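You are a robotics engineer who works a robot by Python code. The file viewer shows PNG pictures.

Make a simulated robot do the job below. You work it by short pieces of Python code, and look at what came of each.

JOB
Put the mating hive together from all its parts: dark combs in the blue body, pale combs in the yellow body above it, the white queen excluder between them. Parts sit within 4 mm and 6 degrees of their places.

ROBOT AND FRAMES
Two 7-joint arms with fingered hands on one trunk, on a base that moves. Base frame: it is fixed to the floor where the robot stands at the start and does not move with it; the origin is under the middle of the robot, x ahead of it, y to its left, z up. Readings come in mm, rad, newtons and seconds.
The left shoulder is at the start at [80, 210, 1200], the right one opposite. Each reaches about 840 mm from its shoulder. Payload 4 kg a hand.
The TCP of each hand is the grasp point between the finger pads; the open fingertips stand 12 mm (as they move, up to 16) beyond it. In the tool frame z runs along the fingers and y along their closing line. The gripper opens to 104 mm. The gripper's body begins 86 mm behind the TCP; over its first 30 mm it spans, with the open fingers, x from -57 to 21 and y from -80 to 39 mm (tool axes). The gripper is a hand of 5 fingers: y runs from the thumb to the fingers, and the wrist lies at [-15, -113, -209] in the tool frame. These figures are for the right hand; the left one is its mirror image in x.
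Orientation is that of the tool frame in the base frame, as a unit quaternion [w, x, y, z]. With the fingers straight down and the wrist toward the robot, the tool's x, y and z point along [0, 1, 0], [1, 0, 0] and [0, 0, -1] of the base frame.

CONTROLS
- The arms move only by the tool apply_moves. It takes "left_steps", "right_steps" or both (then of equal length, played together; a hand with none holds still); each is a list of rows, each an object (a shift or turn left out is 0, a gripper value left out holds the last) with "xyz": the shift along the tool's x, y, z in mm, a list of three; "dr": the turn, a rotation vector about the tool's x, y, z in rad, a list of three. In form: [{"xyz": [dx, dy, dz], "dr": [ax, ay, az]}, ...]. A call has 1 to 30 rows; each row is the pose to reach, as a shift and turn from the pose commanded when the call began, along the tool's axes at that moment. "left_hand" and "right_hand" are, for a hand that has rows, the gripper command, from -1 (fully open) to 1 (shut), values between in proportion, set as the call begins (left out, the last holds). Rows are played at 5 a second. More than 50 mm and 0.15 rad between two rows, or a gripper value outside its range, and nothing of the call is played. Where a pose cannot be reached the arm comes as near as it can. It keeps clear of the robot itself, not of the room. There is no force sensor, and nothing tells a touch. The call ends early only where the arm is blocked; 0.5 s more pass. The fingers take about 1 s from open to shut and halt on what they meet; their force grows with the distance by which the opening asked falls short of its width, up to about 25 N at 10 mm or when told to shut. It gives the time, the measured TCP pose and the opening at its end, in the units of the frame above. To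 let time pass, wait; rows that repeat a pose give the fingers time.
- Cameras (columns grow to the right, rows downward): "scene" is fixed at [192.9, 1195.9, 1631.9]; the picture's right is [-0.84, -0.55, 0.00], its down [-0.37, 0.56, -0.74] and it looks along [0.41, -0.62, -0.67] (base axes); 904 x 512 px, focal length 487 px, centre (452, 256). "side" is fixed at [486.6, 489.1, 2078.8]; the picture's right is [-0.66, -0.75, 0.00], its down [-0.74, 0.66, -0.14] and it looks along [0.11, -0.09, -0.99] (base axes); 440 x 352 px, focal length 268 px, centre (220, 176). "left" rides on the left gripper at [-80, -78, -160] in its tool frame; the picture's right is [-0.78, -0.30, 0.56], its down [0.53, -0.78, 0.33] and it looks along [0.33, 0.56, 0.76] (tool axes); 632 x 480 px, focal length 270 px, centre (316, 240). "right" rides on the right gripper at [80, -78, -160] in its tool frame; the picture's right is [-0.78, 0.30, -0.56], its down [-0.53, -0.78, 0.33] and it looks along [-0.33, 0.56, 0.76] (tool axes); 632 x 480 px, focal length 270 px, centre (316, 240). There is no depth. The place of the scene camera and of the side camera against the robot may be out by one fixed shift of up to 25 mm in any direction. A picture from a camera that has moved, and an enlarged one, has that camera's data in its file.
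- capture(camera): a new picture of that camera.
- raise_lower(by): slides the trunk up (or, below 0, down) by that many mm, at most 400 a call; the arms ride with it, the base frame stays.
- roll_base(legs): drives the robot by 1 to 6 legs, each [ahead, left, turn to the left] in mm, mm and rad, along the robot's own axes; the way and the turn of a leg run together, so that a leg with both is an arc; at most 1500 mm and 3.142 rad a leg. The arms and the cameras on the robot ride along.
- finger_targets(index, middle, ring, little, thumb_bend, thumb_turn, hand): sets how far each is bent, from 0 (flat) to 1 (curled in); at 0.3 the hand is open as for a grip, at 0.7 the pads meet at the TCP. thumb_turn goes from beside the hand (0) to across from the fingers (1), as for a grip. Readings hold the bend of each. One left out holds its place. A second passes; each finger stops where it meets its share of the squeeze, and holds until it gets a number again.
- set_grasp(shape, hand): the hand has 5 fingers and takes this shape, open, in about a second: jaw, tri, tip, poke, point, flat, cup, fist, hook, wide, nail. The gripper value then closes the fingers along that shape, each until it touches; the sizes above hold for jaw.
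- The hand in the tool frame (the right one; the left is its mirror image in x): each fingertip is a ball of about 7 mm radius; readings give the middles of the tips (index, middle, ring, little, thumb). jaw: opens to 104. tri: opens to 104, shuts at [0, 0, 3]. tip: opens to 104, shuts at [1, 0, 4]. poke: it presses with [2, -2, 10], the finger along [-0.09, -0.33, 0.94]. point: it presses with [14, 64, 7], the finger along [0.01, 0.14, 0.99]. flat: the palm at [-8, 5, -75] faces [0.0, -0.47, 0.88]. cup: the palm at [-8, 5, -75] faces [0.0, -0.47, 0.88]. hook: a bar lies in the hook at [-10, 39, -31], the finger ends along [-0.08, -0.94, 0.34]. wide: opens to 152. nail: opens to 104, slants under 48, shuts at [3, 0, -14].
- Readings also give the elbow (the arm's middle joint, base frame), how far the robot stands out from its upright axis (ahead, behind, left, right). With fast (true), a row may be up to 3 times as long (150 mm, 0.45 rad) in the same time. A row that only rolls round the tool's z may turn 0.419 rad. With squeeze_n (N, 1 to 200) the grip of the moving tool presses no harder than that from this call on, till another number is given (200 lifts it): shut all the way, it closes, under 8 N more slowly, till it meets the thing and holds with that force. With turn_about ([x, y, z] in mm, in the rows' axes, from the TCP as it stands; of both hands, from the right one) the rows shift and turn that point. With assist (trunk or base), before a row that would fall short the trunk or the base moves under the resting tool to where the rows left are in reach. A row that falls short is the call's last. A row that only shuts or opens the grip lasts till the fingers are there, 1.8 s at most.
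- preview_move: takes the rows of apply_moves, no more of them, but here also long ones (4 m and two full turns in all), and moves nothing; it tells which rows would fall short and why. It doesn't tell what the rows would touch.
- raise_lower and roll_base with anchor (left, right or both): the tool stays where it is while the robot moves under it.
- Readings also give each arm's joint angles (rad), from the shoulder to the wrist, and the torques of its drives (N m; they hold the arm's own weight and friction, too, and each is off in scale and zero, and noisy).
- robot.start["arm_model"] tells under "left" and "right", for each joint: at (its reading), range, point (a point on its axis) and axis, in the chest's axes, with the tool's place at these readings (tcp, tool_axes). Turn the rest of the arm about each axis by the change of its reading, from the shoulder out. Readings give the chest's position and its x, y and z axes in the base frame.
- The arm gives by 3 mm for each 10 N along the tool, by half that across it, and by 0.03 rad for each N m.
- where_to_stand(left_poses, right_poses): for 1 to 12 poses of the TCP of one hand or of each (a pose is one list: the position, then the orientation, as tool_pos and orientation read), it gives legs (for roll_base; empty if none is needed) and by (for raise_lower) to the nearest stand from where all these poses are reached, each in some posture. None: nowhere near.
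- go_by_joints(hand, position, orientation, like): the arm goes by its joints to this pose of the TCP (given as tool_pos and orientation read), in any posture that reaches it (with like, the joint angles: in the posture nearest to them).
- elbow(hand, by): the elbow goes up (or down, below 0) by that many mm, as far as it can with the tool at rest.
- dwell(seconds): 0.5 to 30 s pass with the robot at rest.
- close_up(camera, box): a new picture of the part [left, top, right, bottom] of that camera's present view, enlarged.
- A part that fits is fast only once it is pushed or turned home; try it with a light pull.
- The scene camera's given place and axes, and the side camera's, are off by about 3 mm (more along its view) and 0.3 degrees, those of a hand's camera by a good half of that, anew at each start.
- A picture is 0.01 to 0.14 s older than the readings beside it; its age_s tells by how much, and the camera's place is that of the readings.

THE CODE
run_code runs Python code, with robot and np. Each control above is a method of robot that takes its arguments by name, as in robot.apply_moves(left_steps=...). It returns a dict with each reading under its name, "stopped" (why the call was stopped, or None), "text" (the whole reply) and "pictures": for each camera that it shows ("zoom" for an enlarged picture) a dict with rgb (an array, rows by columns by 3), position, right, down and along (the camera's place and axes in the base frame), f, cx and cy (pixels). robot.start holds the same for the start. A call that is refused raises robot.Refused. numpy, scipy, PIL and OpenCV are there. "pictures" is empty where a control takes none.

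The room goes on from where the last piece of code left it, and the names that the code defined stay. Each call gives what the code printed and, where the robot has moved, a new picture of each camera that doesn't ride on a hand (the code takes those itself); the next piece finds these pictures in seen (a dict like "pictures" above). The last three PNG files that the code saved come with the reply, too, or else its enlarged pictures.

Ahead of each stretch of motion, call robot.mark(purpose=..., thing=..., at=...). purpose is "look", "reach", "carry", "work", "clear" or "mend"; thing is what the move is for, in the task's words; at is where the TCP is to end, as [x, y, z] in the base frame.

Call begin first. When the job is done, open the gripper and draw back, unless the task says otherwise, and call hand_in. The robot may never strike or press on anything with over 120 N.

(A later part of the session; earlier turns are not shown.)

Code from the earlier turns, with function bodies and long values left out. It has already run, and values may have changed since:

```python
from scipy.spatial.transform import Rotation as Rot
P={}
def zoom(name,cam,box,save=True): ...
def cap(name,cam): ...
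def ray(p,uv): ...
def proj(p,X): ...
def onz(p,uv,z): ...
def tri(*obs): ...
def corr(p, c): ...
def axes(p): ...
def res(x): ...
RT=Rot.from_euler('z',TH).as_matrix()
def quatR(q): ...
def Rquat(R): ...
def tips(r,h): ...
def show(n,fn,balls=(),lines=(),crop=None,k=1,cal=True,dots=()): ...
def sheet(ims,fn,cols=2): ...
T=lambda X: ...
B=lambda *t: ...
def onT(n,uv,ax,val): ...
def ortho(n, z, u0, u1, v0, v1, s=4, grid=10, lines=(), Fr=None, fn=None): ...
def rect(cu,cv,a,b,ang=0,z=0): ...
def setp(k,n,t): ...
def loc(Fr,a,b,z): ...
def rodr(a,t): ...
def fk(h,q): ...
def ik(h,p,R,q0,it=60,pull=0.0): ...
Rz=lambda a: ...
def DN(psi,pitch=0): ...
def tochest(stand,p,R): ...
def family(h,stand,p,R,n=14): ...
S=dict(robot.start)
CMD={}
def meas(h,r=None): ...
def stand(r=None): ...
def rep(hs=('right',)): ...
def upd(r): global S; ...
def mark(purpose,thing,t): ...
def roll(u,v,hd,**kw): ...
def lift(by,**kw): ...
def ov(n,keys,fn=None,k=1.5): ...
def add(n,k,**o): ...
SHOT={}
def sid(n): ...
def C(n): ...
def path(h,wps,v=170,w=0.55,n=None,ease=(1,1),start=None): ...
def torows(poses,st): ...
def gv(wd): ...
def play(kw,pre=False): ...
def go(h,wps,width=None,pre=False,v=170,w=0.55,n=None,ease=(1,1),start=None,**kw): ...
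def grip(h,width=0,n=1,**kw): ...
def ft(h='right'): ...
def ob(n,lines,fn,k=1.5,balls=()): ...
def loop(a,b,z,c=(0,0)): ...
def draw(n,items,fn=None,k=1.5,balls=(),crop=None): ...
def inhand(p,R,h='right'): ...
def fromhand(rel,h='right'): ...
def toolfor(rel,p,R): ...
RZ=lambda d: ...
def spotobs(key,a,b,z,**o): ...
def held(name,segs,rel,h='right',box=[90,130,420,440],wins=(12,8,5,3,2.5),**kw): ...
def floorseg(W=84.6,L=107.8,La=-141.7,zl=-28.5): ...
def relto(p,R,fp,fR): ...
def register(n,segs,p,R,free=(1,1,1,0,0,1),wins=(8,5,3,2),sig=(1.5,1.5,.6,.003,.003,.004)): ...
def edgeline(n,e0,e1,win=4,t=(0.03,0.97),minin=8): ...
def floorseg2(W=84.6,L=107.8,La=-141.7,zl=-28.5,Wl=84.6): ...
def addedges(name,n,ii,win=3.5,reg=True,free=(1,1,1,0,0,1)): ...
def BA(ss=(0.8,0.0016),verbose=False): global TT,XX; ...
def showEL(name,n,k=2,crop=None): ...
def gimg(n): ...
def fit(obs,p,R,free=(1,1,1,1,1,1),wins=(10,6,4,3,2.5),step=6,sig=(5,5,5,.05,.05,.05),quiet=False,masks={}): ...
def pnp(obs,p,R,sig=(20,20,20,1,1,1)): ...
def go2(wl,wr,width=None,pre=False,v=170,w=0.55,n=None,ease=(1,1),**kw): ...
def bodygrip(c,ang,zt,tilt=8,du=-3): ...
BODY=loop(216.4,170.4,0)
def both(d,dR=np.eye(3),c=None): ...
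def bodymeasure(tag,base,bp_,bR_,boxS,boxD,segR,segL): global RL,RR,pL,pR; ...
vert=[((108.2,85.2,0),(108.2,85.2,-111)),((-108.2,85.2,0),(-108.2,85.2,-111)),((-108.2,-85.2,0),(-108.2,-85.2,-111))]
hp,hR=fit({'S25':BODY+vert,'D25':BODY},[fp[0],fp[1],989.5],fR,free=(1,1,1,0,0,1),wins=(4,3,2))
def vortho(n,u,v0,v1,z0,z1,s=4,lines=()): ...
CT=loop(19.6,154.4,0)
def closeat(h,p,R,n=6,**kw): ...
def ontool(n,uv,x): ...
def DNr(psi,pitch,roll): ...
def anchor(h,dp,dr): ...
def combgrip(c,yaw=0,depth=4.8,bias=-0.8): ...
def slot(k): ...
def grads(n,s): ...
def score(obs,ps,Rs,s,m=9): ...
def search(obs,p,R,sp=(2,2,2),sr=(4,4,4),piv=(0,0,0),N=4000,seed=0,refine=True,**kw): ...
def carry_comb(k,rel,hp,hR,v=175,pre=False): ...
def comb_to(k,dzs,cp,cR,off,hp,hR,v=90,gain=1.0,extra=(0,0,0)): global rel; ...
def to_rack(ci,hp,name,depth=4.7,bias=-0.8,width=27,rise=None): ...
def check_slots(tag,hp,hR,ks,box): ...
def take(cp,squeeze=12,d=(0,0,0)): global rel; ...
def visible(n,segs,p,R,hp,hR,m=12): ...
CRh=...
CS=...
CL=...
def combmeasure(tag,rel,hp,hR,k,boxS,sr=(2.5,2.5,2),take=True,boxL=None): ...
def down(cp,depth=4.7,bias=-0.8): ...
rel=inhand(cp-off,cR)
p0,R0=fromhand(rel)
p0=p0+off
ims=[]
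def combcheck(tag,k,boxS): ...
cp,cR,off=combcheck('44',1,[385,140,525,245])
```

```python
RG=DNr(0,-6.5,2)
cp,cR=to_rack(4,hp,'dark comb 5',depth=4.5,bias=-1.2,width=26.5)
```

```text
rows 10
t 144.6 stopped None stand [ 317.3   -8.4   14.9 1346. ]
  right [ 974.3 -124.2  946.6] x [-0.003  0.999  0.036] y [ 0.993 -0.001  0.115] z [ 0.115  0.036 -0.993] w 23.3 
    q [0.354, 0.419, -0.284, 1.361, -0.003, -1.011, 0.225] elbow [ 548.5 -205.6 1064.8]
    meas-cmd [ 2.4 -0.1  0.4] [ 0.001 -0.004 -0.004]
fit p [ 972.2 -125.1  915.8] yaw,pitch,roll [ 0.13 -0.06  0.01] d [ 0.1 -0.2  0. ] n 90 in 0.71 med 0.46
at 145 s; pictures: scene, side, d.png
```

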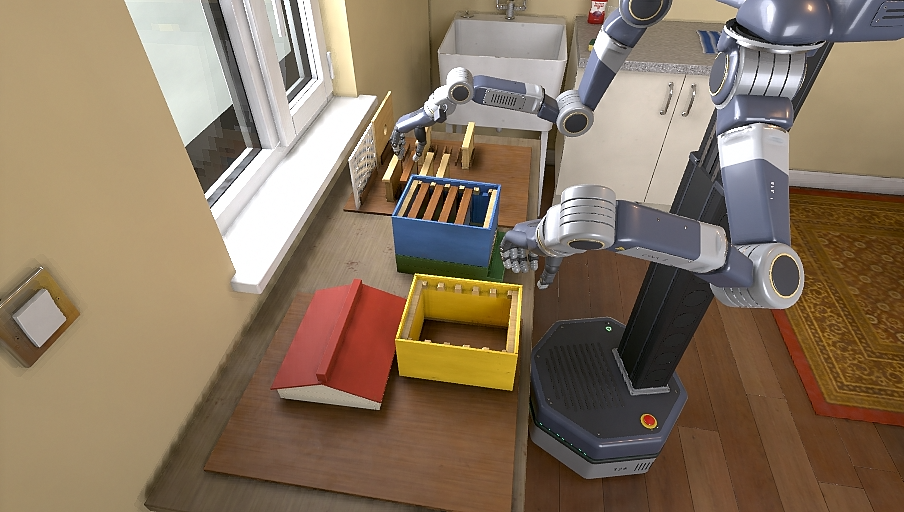

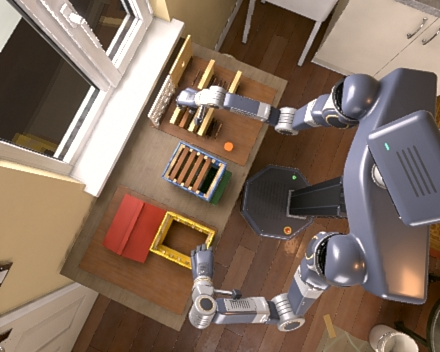

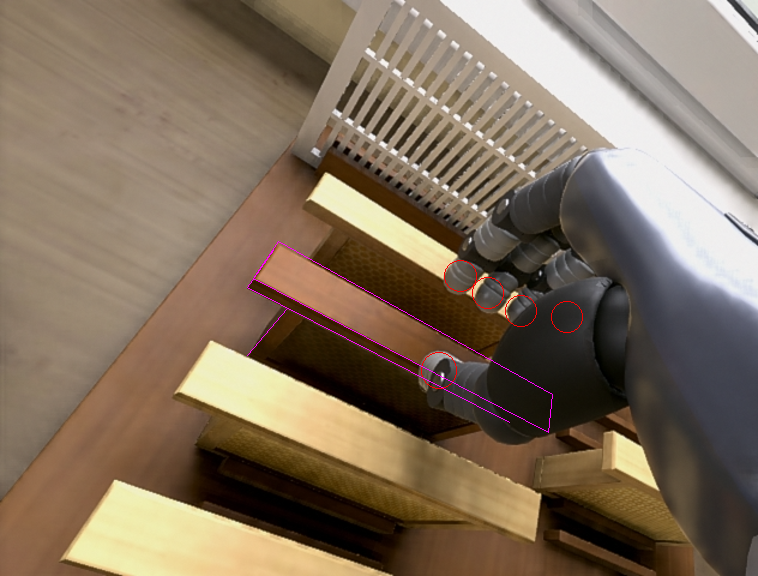

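```python
e=down(cp,depth=4.5,bias=-1.2)
```

```text
rows 5
t 145.9 stopped None stand [ 317.3   -8.4   14.9 1346. ]
  right [ 970.1 -122.6  914.7] x [-0.003  0.999  0.036] y [ 0.993 -0.001  0.115] z [ 0.115  0.036 -0.993] w 23.3 
    q [0.349, 0.389, -0.284, 1.293, -0.017, -0.915, 0.234] elbow [ 542.5 -204.3 1061. ]
    meas-cmd [-0.4  0.3 -0. ] [ 0.001 -0.004 -0.004]
  off target [-0.6  1.1  0.3] J6 0.9 tips [[18.3, 7.8, -3.6], [18.2, -7.8, -3.5], [17.5, -25.1, -0.9], [18.7, -41.8, 11.3], [-23.1, 2.2, -7.9]]
at 146 s; pictures: scene, side
```

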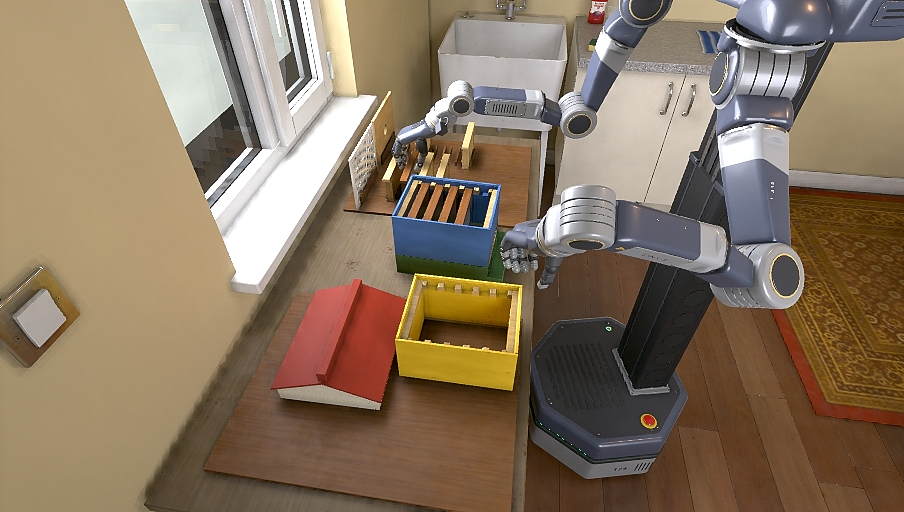

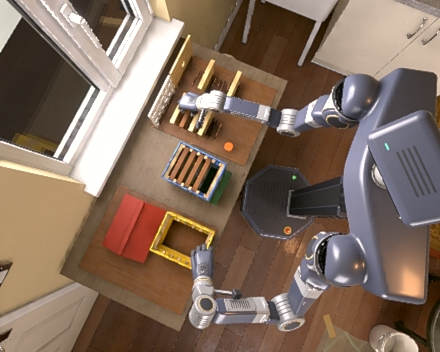

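```python
cp,cR=take(cp,10,d=(0.8,0,-0.3))
```

```text
t 147.3 stopped None stand [ 317.3   -8.4   14.9 1346. ]
  right [ 971.7 -123.6  914.6] x [-0.004  0.999  0.037] y [0.994 0.    0.114] z [ 0.114  0.038 -0.993] w 13.2 
    q [0.349, 0.391, -0.284, 1.288, -0.016, -0.911, 0.232] elbow [ 545.3 -203.8 1060.3]
    meas-cmd [ 0.5 -0.7  0.2] [ 0.002 -0.003 -0.003]
fit p [ 973.  -126.3  916. ] yaw,pitch,roll [-1.09 -0.81 -1.15] d [-0.2 -0.3  0. ] n 83 in 0.78 med 0.3
  tips [[13.5, 8.9, -4.4], [14.3, -8.0, -4.5], [13.9, -25.4, -2.7], [9.2, -40.9, 9.9], [-16.1, 2.4, -6.3]]
at 147 s; pictures: scene, side, d.png
```

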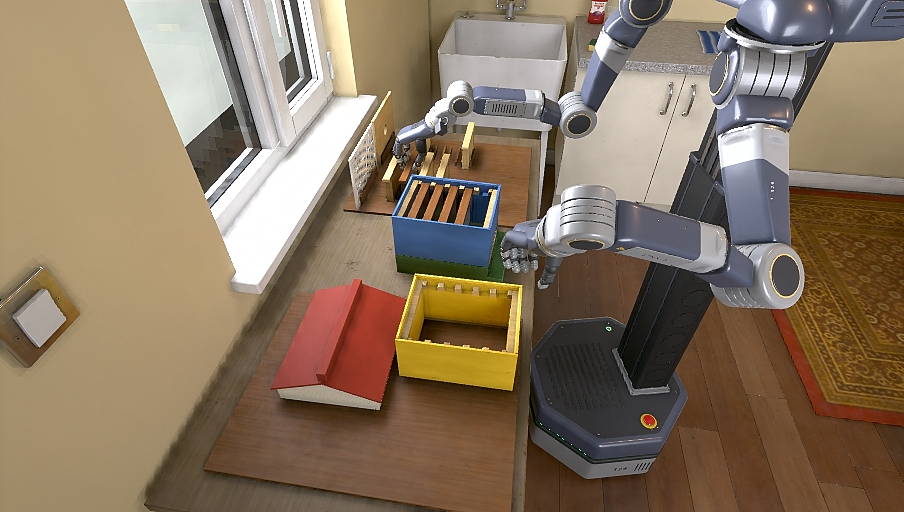

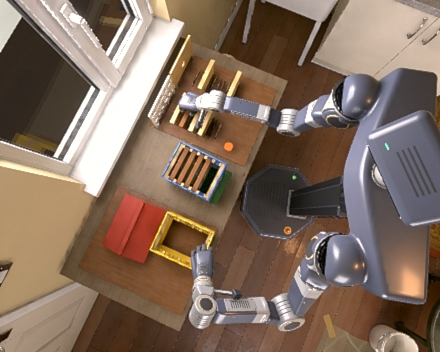

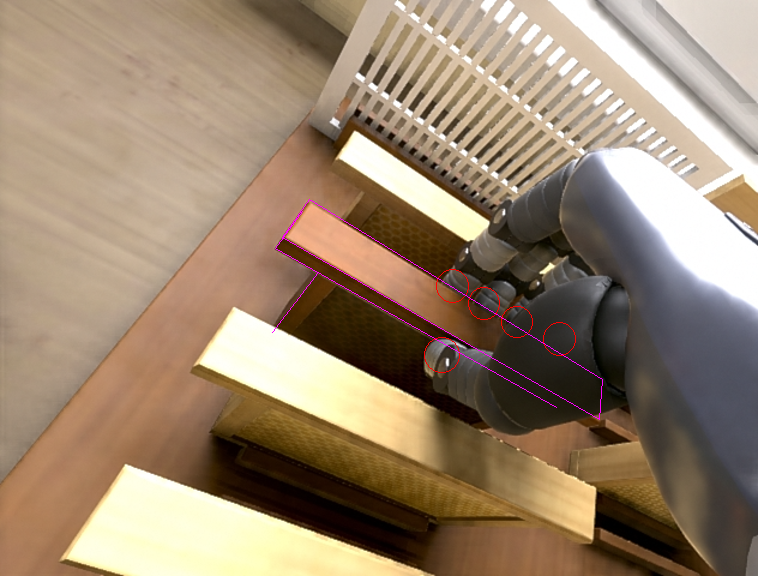

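```python
carry_comb(5,rel,hp,hR,pre=True)
```

```text
clearance 10.0
rows 16
every row is in reach
right fingertips at the last pose, as now bent (base frame): [[647.0, 434.0, 1080.0], [654.0, 417.0, 1080.0], [660.0, 402.0, 1082.0], [661.0, 386.0, 1094.0], [621.0, 416.0, 1079.0]]
at 147 s; pictures: scene, side
```

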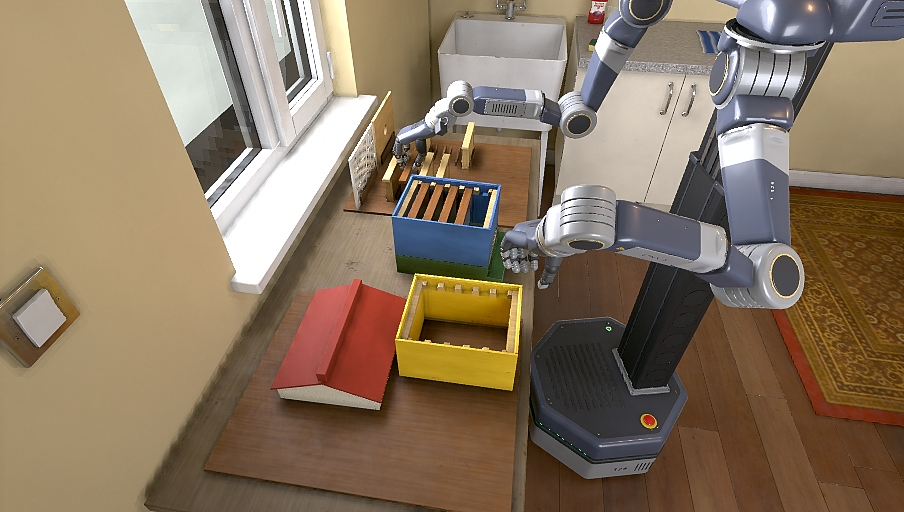

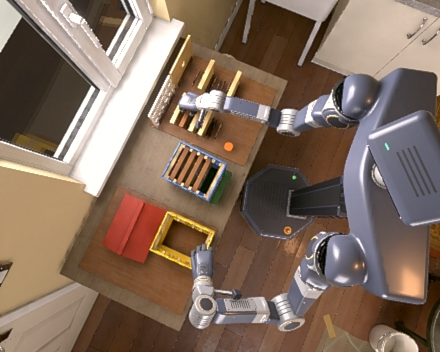

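```python
mark('carry','dark comb 5',toolfor(rel,slot(5),hR)[0]); carry_comb(5,rel,hp,hR); rep(['right'])
cp,cR,off=combmeasure('46',rel,hp,hR,5,[400,120,540,240])
```

```text
clearance 10.0
rows 16
t 151.5 stopped None stand [ 317.3   -8.4   14.9 1346.4]
  right [ 752.4  121.  1084.2] x [0.023 0.998 0.052] y [ 0.995 -0.028  0.097] z [ 0.098  0.05  -0.994] w 14.6 
    q [-0.302, 0.548, -0.602, 1.805, -0.374, -1.883, 1.005] elbow [ 571.3 -125.  1081.1]
    meas-cmd [ 0.5 -0.6  0.6] [-0.003  0.    -0.003]
fit p [827.6 115.1 989.2] yaw,pitch,roll [-2.68  0.    0.  ] d [ 3.9 -0.1  0.2] n 89 in 0.88 med 0.19
fit p [823.9 115.3 988.3] yaw,pitch,roll [-2.48  0.    0.  ] d [ 0.1  0.1 -0.7] n 223 in 0.92 med 0.27
fit p [ 754.8  119.6 1087.2] yaw,pitch,roll [-2.9  -0.09  1.34] d [ 0.4  0.2 -0. ] n 410 in 0.72 med 0.49
comb - slot [  0.9   1.2 112.9] yaw,pitch,roll [-0.3 -0.1  1.3] ends [array([  1.3,   1.4, 114.7]), array([  0.6,   1.4, 111.1])]
tips [[9.4, 7.7, -6.2], [9.7, -9.0, -4.9], [10.0, -26.0, -2.4], [4.5, -42.0, 9.2], [-21.1, 0.7, -8.1]]
at 152 s; pictures: scene, side, a.png
```

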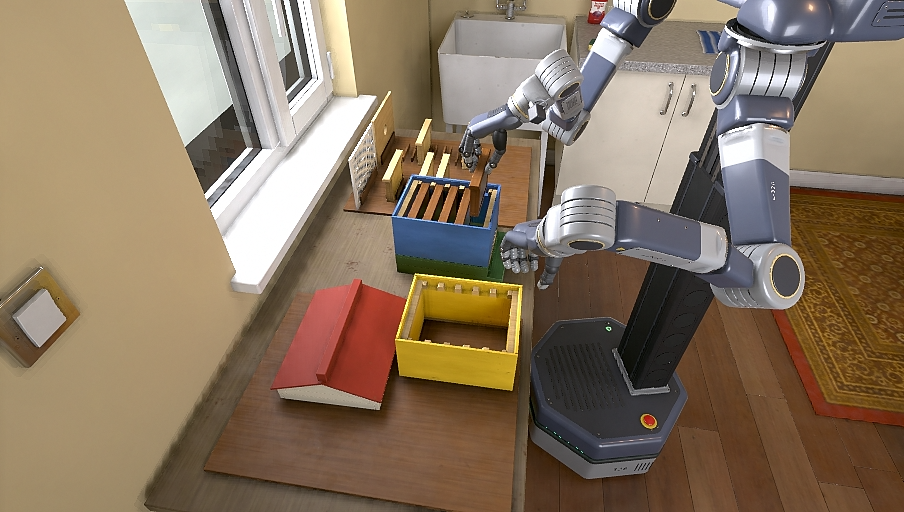

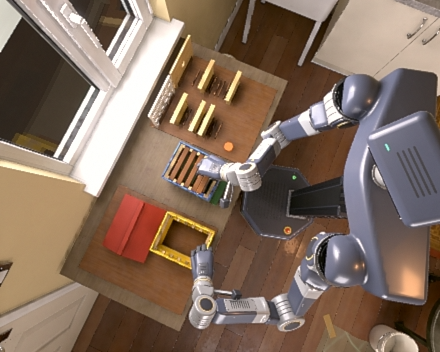

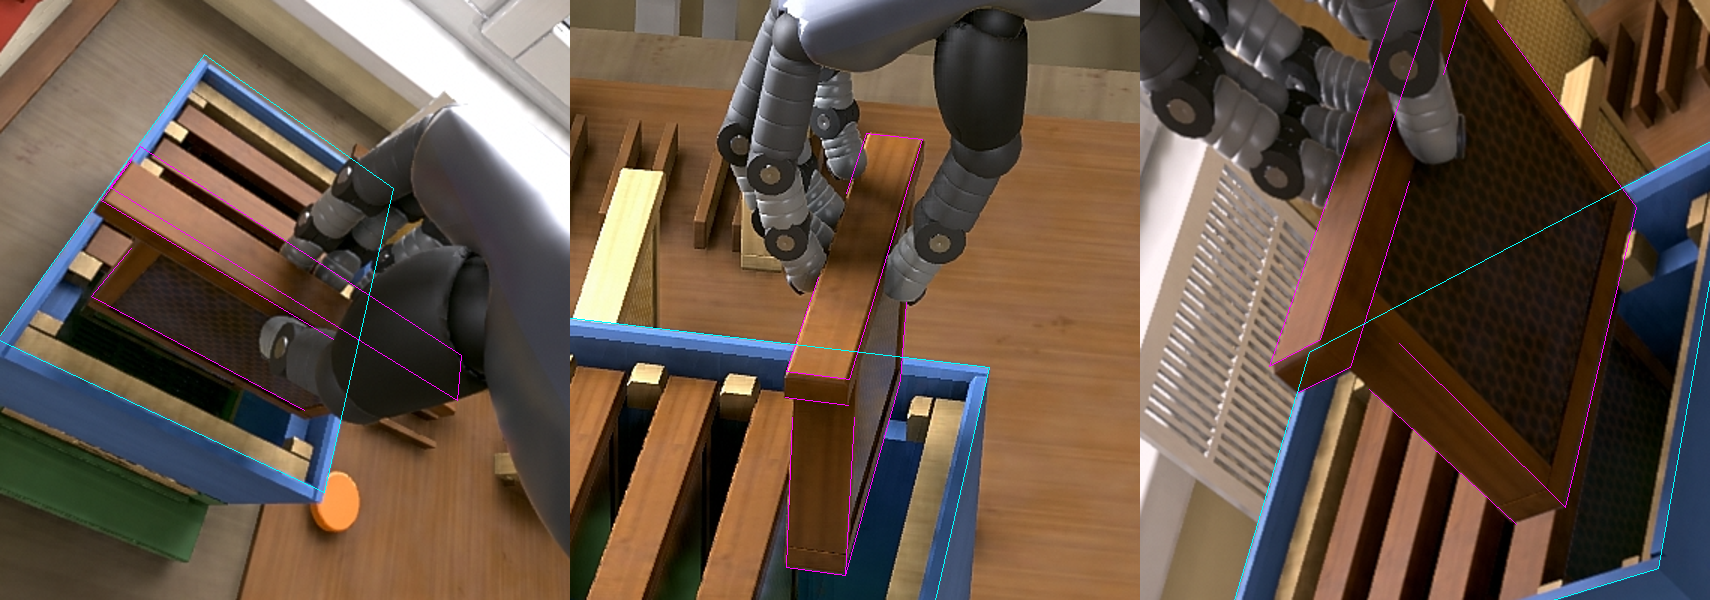

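```python
SHOT.pop(sid('R46'),None)
def combmeasure(tag,rel,hp,hR,k,boxS,sr=(2.5,2.5,2),take=True,winsR=(4,3,2)):
    if take:
        zoom('R'+tag,'right',[60,70,420,450]);zoom('S'+tag,'scene',boxS)
        c=cap('Lfull','left');q=proj(c,B(hp+[0,0,25]));zoom('L'+tag,'left',[max(0,q[0]-85),max(0,q[1]-80),q[0]+85,q[1]+70])
    SHOT.pop(sid('R'+tag),None)
    off=register('R'+tag,BODY,hp,hR,wins=winsR)
    register('L'+tag,BODY+[vert[1],vert[2]],hp,hR,wins=(6,4,3,2))
    p,R=fromhand(rel);p=p+off
    print('by hand: comb - slot',np.round(hR.T@(p-slot(k)),1),np.round(Rot.from_matrix(hR.T@R).as_euler('ZYX',degrees=True),1))
    obs={n+tag:visible(n+tag,sg,p,R,hp,hR) for n,sg in (('R',CRh),('S',CS),('L',CL))}
    cp,cR=search(obs,p,R,piv=(0,0,-7),sp=(1.3,1.3,1.5),sr=sr)
    s=hp+hR@[(3-k)*35.0,0,-14.8];e=hR.T@(cp-s);ang=Rot.from_matrix(hR.T@cR).as_euler('ZYX',degrees=True)
    print('comb - slot',np.round(e,1),'yaw,pitch,roll',np.round(ang,1),'ends',[np.round(hR.T@(cp+cR@[0,y,-9.3]-s)+[0,-y,9.3],1) for y in (77,-77)])
    print('tips',np.round((tips(S,'right')@RT+off-cp)@cR,1).tolist())
    ims=[]
    for n in 'RSL':
        q=proj(C(n+tag),B(cp+[0,0,-20]));H,W=P[n+tag]['rgb'].shape[:2];x0=int(np.clip(q[0]-190,0,W-380));y0=int(np.clip(q[1]-200,0,H-400))
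        ims.append(draw(n+tag,[(obs[n+tag],cp,cR),(BODY,hp,hR)],None,k=1.5,crop=(x0,y0,x0+380,y0+400)))
    sheet(ims,'a.png',3)
    return cp,cR,off
cp,cR,off=combmeasure('46',rel,hp,hR,5,None,take=False)
```

```text
fit p [822.9 115.3 989.2] yaw,pitch,roll [-2.68  0.    0.  ] d [-0.8  0.1  0.2] n 101 in 0.94 med 0.25
fit p [823.9 115.  988.8] yaw,pitch,roll [-2.62  0.    0.  ] d [ 0.2 -0.2 -0.2] n 222 in 0.93 med 0.24
by hand: comb - slot [  0.6  -0.2 111.1] [ 0.   0.2 -0.3]
fit p [ 754.2  120.  1088.1] yaw,pitch,roll [-3.05 -0.68  0.86] d [ 0.2  0.2 -0.1] n 427 in 0.74 med 0.49
comb - slot [  0.4   1.6 113.9] yaw,pitch,roll [-0.4 -0.7  0.9] ends [array([  1. ,   1.7, 115.1]), array([ -0.1,   1.7, 112.8])]
tips [[14.5, 7.5, -7.3], [14.9, -9.3, -6.1], [15.2, -26.3, -3.7], [9.9, -42.4, 7.8], [-16.0, 0.4, -8.9]]
at 152 s; pictures: a.png
```

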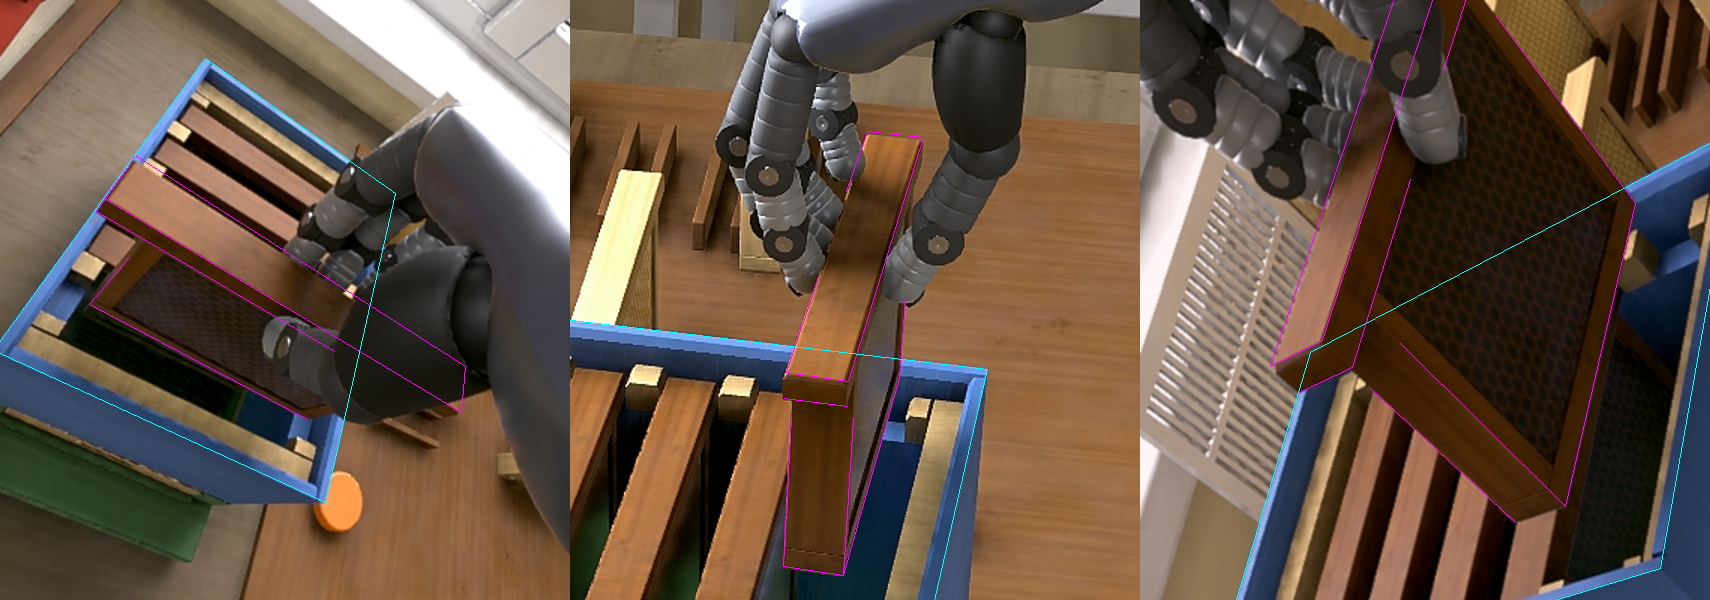

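```python
comb_to(5,[92,29],cp,cR,off,hp,hR); rep(['right'])
cp,cR,off=combmeasure('47',rel,hp,hR,5,[400,140,540,245],sr=(1.2,1.2,1))
```

```text
rows 7
t 153.3 stopped None stand [ 317.3   -8.4   14.9 1346.4]
  right [753.6 118.8 997.6] x [0.014 0.999 0.042] y [ 0.996 -0.017  0.09 ] z [ 0.09   0.04  -0.995] w 14.6 
    q [-0.258, 0.356, -0.634, 1.696, -0.445, -1.628, 1.08] elbow [ 533.  -154.  1059.5]
    meas-cmd [ 2.2 -1.4 -1.1] [ 0.001 -0.005 -0.   ]
fit p [823.6 114.  989.4] yaw,pitch,roll [-2.6  0.   0. ] d [-0.1 -1.2  0.4] n 121 in 0.98 med 0.24
fit p [823.9 115.  988.8] yaw,pitch,roll [-2.64  0.    0.  ] d [ 0.2 -0.2 -0.3] n 214 in 0.96 med 0.24
by hand: comb - slot [ 1.   0.8 27.1] [ 0.1 -0.3  0.3]
fit p [ 753.8  119.1 1002.5] yaw,pitch,roll [-2.77  0.33  0.63] d [0.1 0.  0.3] n 270 in 0.74 med 0.53
comb - slot [ 0.   0.7 28.2] yaw,pitch,roll [-0.1  0.3  0.6] ends [array([ 0.1,  0.8, 29.1]), array([-0.2,  0.8, 27.4])]
tips [[15.5, 7.6, -8.3], [15.9, -9.2, -7.0], [16.4, -26.1, -4.5], [11.0, -42.2, 7.1], [-14.9, 0.4, -10.2]]
at 153 s; pictures: scene, side, a.png
```

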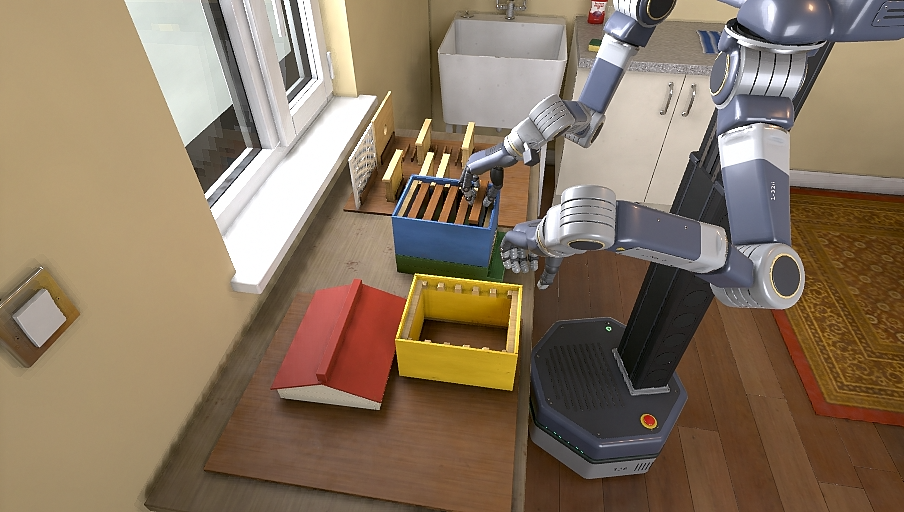

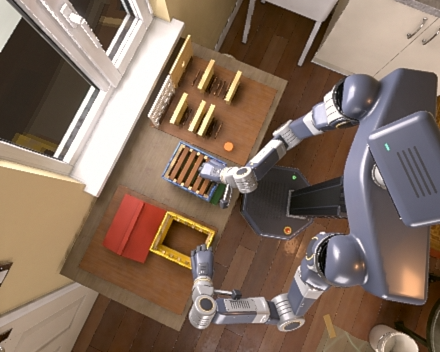

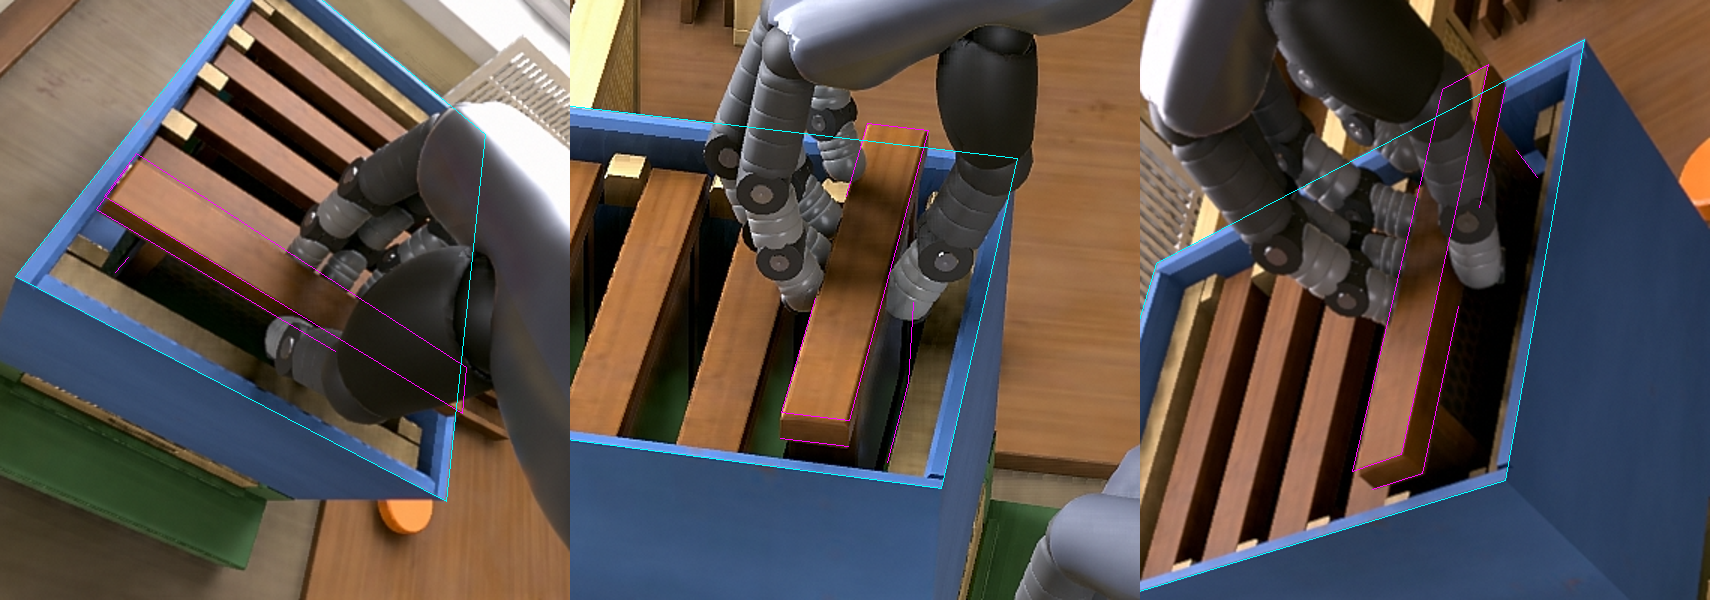

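```python
p,R=CMD['right'];go('right',[(p+[0.8,-0.3,-6.3],R)],v=40,start=CMD['right']);rep(['right']);print(S['right_joint torques'])
p0,R0=fromhand(inhand(cp-off,cR)) if False else (None,None)
mark('clear','dark comb 5',meas('right')[0]); grip('right',width=25,n=2); rep(['right']); print(S['right_joint torques'])
check_slots('48',hp,hR,[1,2,3,4,5],[385,165,515,240])
zoom('R48','right',[60,70,420,450]);draw('R48',[(CT,slot(5)-off,hR),(BODY,hp-off,hR)],'d.png',k=1.3)
```

```text
rows 1
t 153.8 stopped None stand [ 317.3   -8.4   14.9 1346.4]
  right [753.1 119.3 991.7] x [0.014 0.999 0.042] y [ 0.996 -0.017  0.09 ] z [ 0.09   0.04  -0.995] w 14.6 
    q [-0.255, 0.344, -0.634, 1.688, -0.45, -1.609, 1.084] elbow [ 524.7 -157.2 1058.7]
    meas-cmd [ 0.9 -0.7 -0.7] [ 0.001 -0.005 -0.   ]
[0.08, 8.52, 1.06, 5.16, -0.9, 0.61, 0.02]
t 155.2 stopped None stand [ 317.3   -8.4   14.9 1346.4]
  right [753.  119.5 991.5] x [0.014 0.999 0.042] y [ 0.996 -0.017  0.09 ] z [ 0.09   0.04  -0.995] w 22.7 
    q [-0.255, 0.344, -0.635, 1.688, -0.45, -1.609, 1.086] elbow [ 524.7 -157.2 1058.7]
    meas-cmd [ 0.8 -0.5 -0.9] [ 0.001 -0.005 -0.   ]
[-0.3, 8.01, 0.85, 5.07, -0.74, 0.5, 0.02]
at 155 s; pictures: scene, side, e.png, d.png
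```

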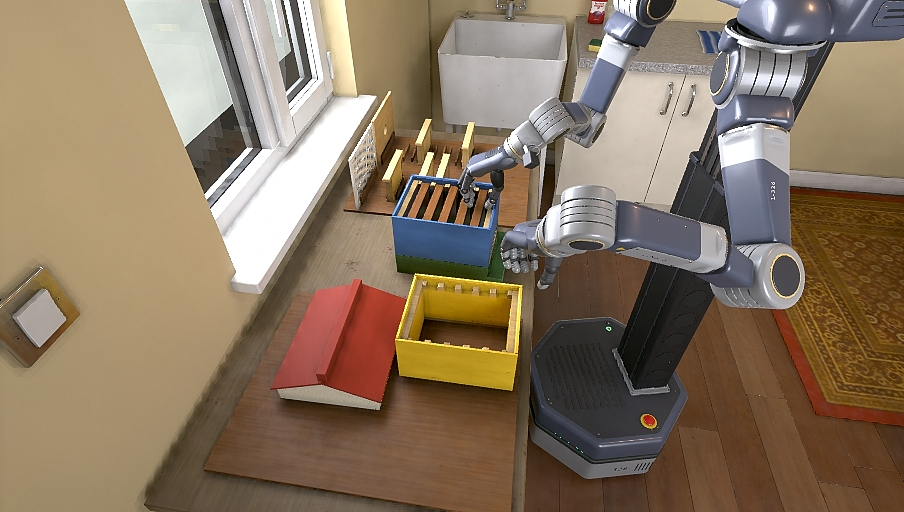

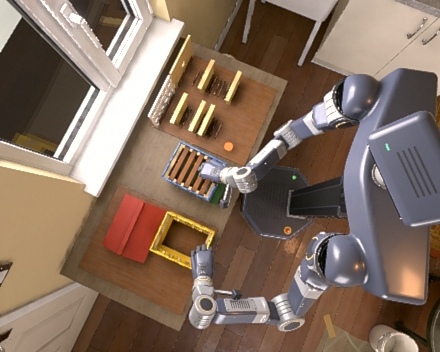

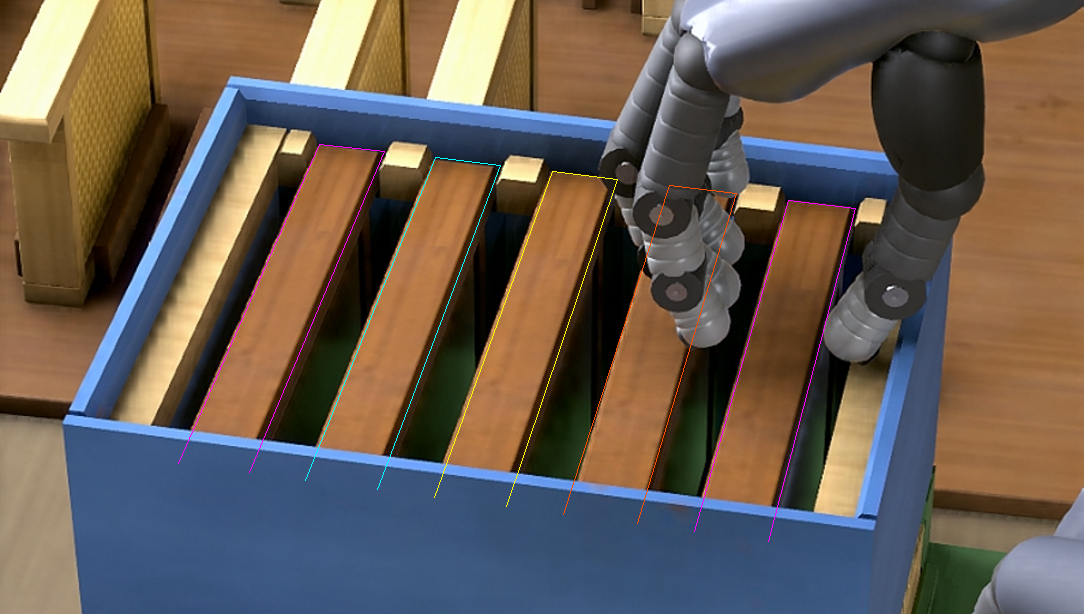

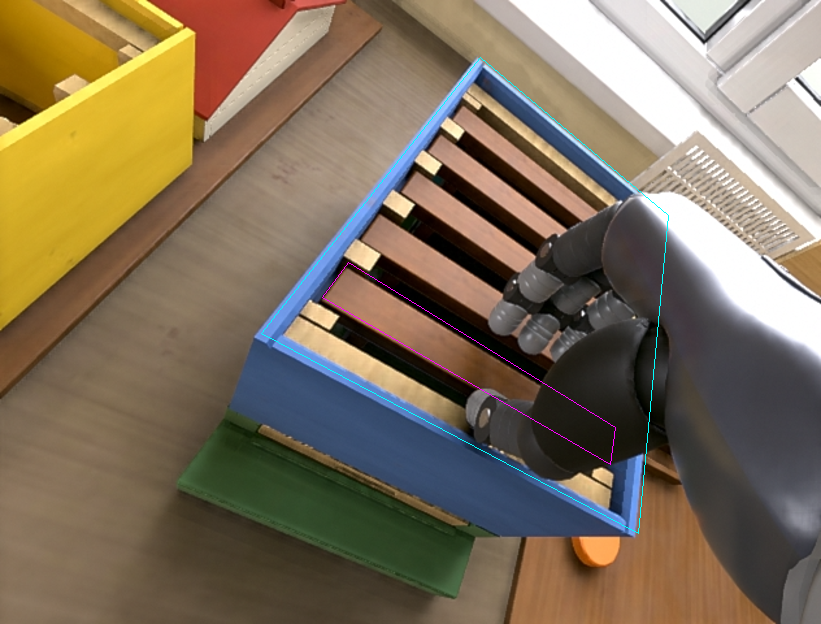

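```python
zoom('S49','scene',[335,85,415,220]);zoom('D49','side',[135,25,205,135]);zoom('R49','right',[330,60,520,220])
def plate(a=101,b=78,t=5):
    return loop(a,b,0)+loop(a,b,-t)
ER0=np.array([[0,0,-1],[1,0,0],[0,-1,0]],float)  # plate x=+v, y=-Z, z=-u (top face towards the robot)
print(np.linalg.det(ER0))
ep=np.array([1096.5,-121.5,906.]);kp=np.array([1096.,-333,906.])
ims=[draw(n,[(plate(),ep,ER0),(plate(t=6),kp,ER0)],None,k=1.3) for n in('S49','D49','R49')]
sheet(ims,'a.png',3)
print([P[n]['rgb'].shape for n in('S49','D49','R49')])
```

```text
1.0
[(512, 904, 3), (352, 440, 3), (480, 632, 3)]
at 155 s; pictures: none, as the robot has not moved
```

```python
import os; print(os.getcwd(),os.path.getsize('a.png'))
draw('S49',[(plate(),ep,ER0),(plate(t=6),kp,ER0)],'d.png',k=1.8,crop=(250,0,650,512))
draw('R49',[(plate(),ep,ER0),(plate(t=6),kp,ER0)],'e.png',k=1.5)
draw('D49',[(plate(),ep,ER0),(plate(t=6),kp,ER0)],'f.png',k=2.2)
```

```text
/workdir/runs/start0 1838671
at 155 s; pictures: d.png, e.png, f.png
```

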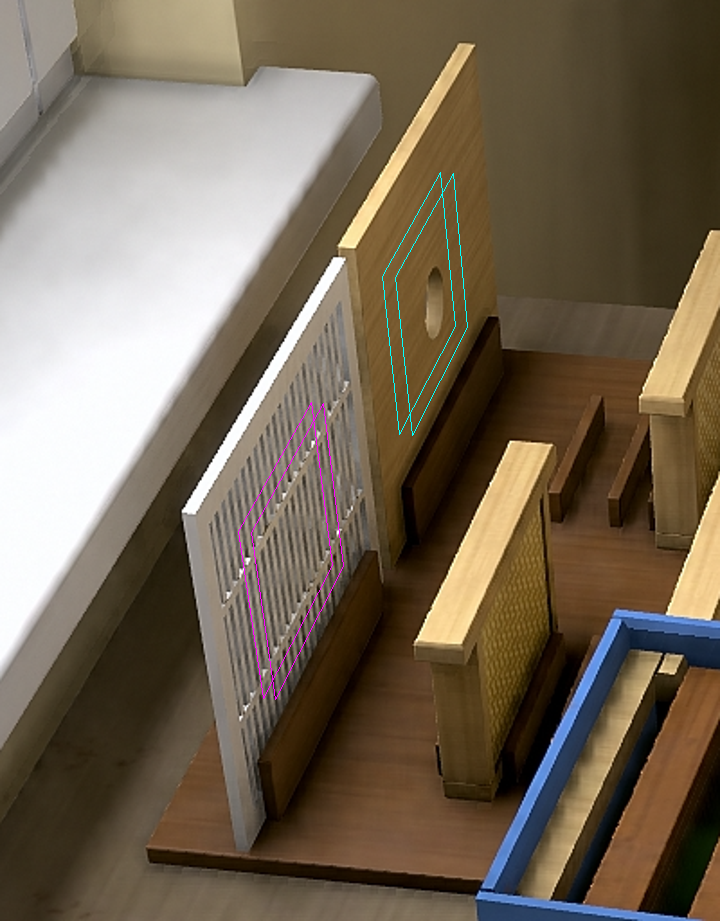

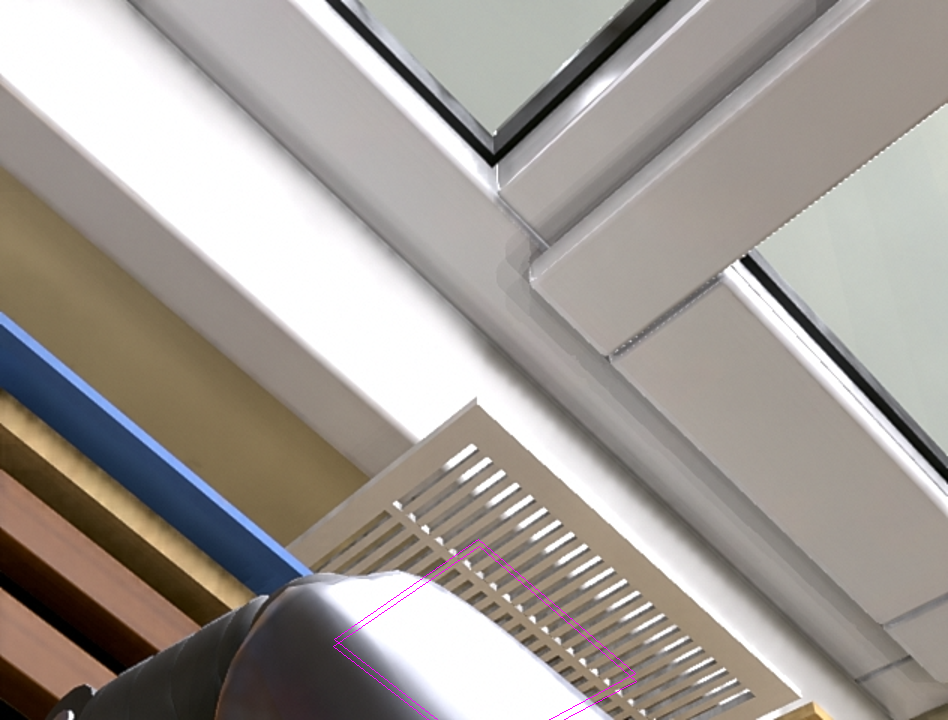

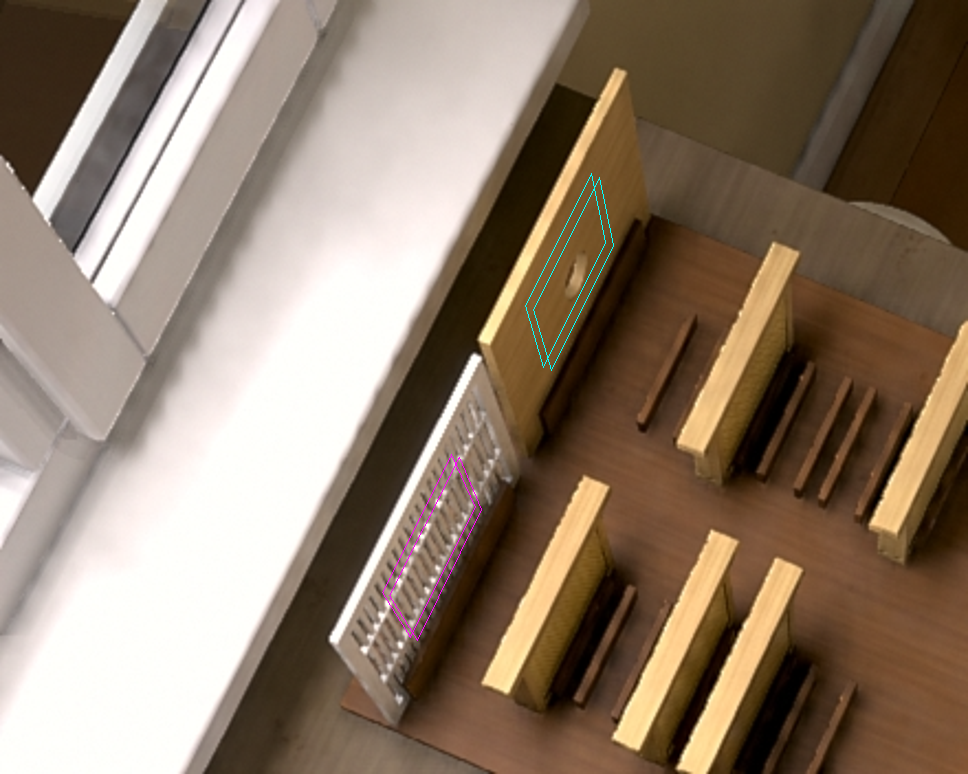

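```python
def plate(a=202,b=156,t=5): return loop(a,b,0)+loop(a,b,-t)
print(np.round(np.array(loop(202,156,0)),0).tolist())
def seg(*pts): return [(np.array(pts[i],float),np.array(pts[i+1],float)) for i in range(len(pts)-1)]
def standing(a,b,t):
    a2,b2=a/2,b/2
    top=seg([a2,-b2,0],[-a2,-b2,0])+seg([a2,-b2,-t],[-a2,-b2,-t])
    left=seg([a2,-b2,0],[a2,b2,0])+seg([a2,-b2,-t],[a2,b2,-t])
    right=seg([-a2,-b2,0],[-a2,b2*0.5,0])
    ends=seg([a2,-b2,0],[a2,-b2,-t])+seg([-a2,-b2,0],[-a2,-b2,-t])+seg([a2,b2,0],[a2,b2,-t])
    return top,left,right,ends
res={}
for nm,p0 in (('ex',ep),('cr',kp)):
  for t in (4,5,6,7,8):
    top,left,right,ends=standing(202,156,t)
    obs={'S49':top+left+right+ends,'D49':top+left+right+ends}
    if nm=='ex': obs['R49']=top[:1]+left[:1]
    print(nm,t,end=' ');res[nm,t]=fit(obs,p0+[2.5-t/2,0,0],ER0,wins=(8,5,3,2,1.5),sig=(3,3,2,.02,.02,.02))
```

```text
[[[101.0, 78.0, 0.0], [101.0, -78.0, 0.0]], [[101.0, -78.0, 0.0], [-101.0, -78.0, 0.0]], [[-101.0, -78.0, 0.0], [-101.0, 78.0, 0.0]], [[-101.0, 78.0, 0.0], [101.0, 78.0, 0.0]]]
ex 4 fit p [1096.5 -118.3  907.3] yaw,pitch,roll [ 89.67   0.19 -90.05] d [-0.5  3.2  1.3] n 273 in 0.73 med 0.28
ex 5 fit p [1096.  -118.   907.4] yaw,pitch,roll [ 89.91   0.08 -89.84] d [-0.5  3.5  1.4] n 280 in 0.87 med 0.25
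ex 6 fit p [1095.7 -117.8  907.5] yaw,pitch,roll [ 89.98   0.01 -89.84] d [-0.3  3.7  1.5] n 291 in 0.95 med 0.26
ex 7 fit p [1095.8 -117.8  907.5] yaw,pitch,roll [ 89.91   0.08 -89.97] d [0.3 3.7 1.5] n 267 in 0.82 med 0.23
ex 8 fit p [1093.8 -116.1  908.1] yaw,pitch,roll [ 90.75  -0.2  -89.72] d [-1.2  5.4  2.1] n 243 in 0.78 med 0.27
cr 4 fit p [1095.7 -333.1  905.7] yaw,pitch,roll [ 89.77   0.12 -90.  ] d [-0.8 -0.1 -0.3] n 170 in 0.95 med 0.24
cr 5 fit p [1095.4 -333.   906.2] yaw,pitch,roll [ 89.92   0.21 -90.04] d [-0.6 -0.   0.2] n 174 in 0.95 med 0.25
cr 6 fit p [1095.4 -332.9  905.9] yaw,pitch,roll [ 89.88   0.1  -90.03] d [-0.1  0.1 -0.1] n 168 in 0.77 med 0.25
cr 7 fit p [1095.7 -333.3  906.1] yaw,pitch,roll [ 89.8    0.18 -90.01] d [ 0.7 -0.3  0.1] n 201 in 0.76 med 0.3
cr 8 fit p [1095.8 -333.3  905.9] yaw,pitch,roll [ 89.78   0.19 -90.18] d [ 1.3 -0.3 -0.1] n 207 in 0.96 med 0.25
at 155 s; pictures: none, as the robot has not moved
```

```python
ep,eR=res['ex',6];kp,kR=res['cr',8]
it=[(plate(t=6),ep,eR),(plate(t=8),kp,kR)]
draw('S49',it,'d.png',k=2,crop=(290,0,560,512))
draw('R49',it,'e.png',k=2,crop=(150,230,632,480))
draw('D49',it,'f.png',k=3,crop=(130,10,330,352))
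```

```text
at 155 s; pictures: d.png, e.png, f.png
```

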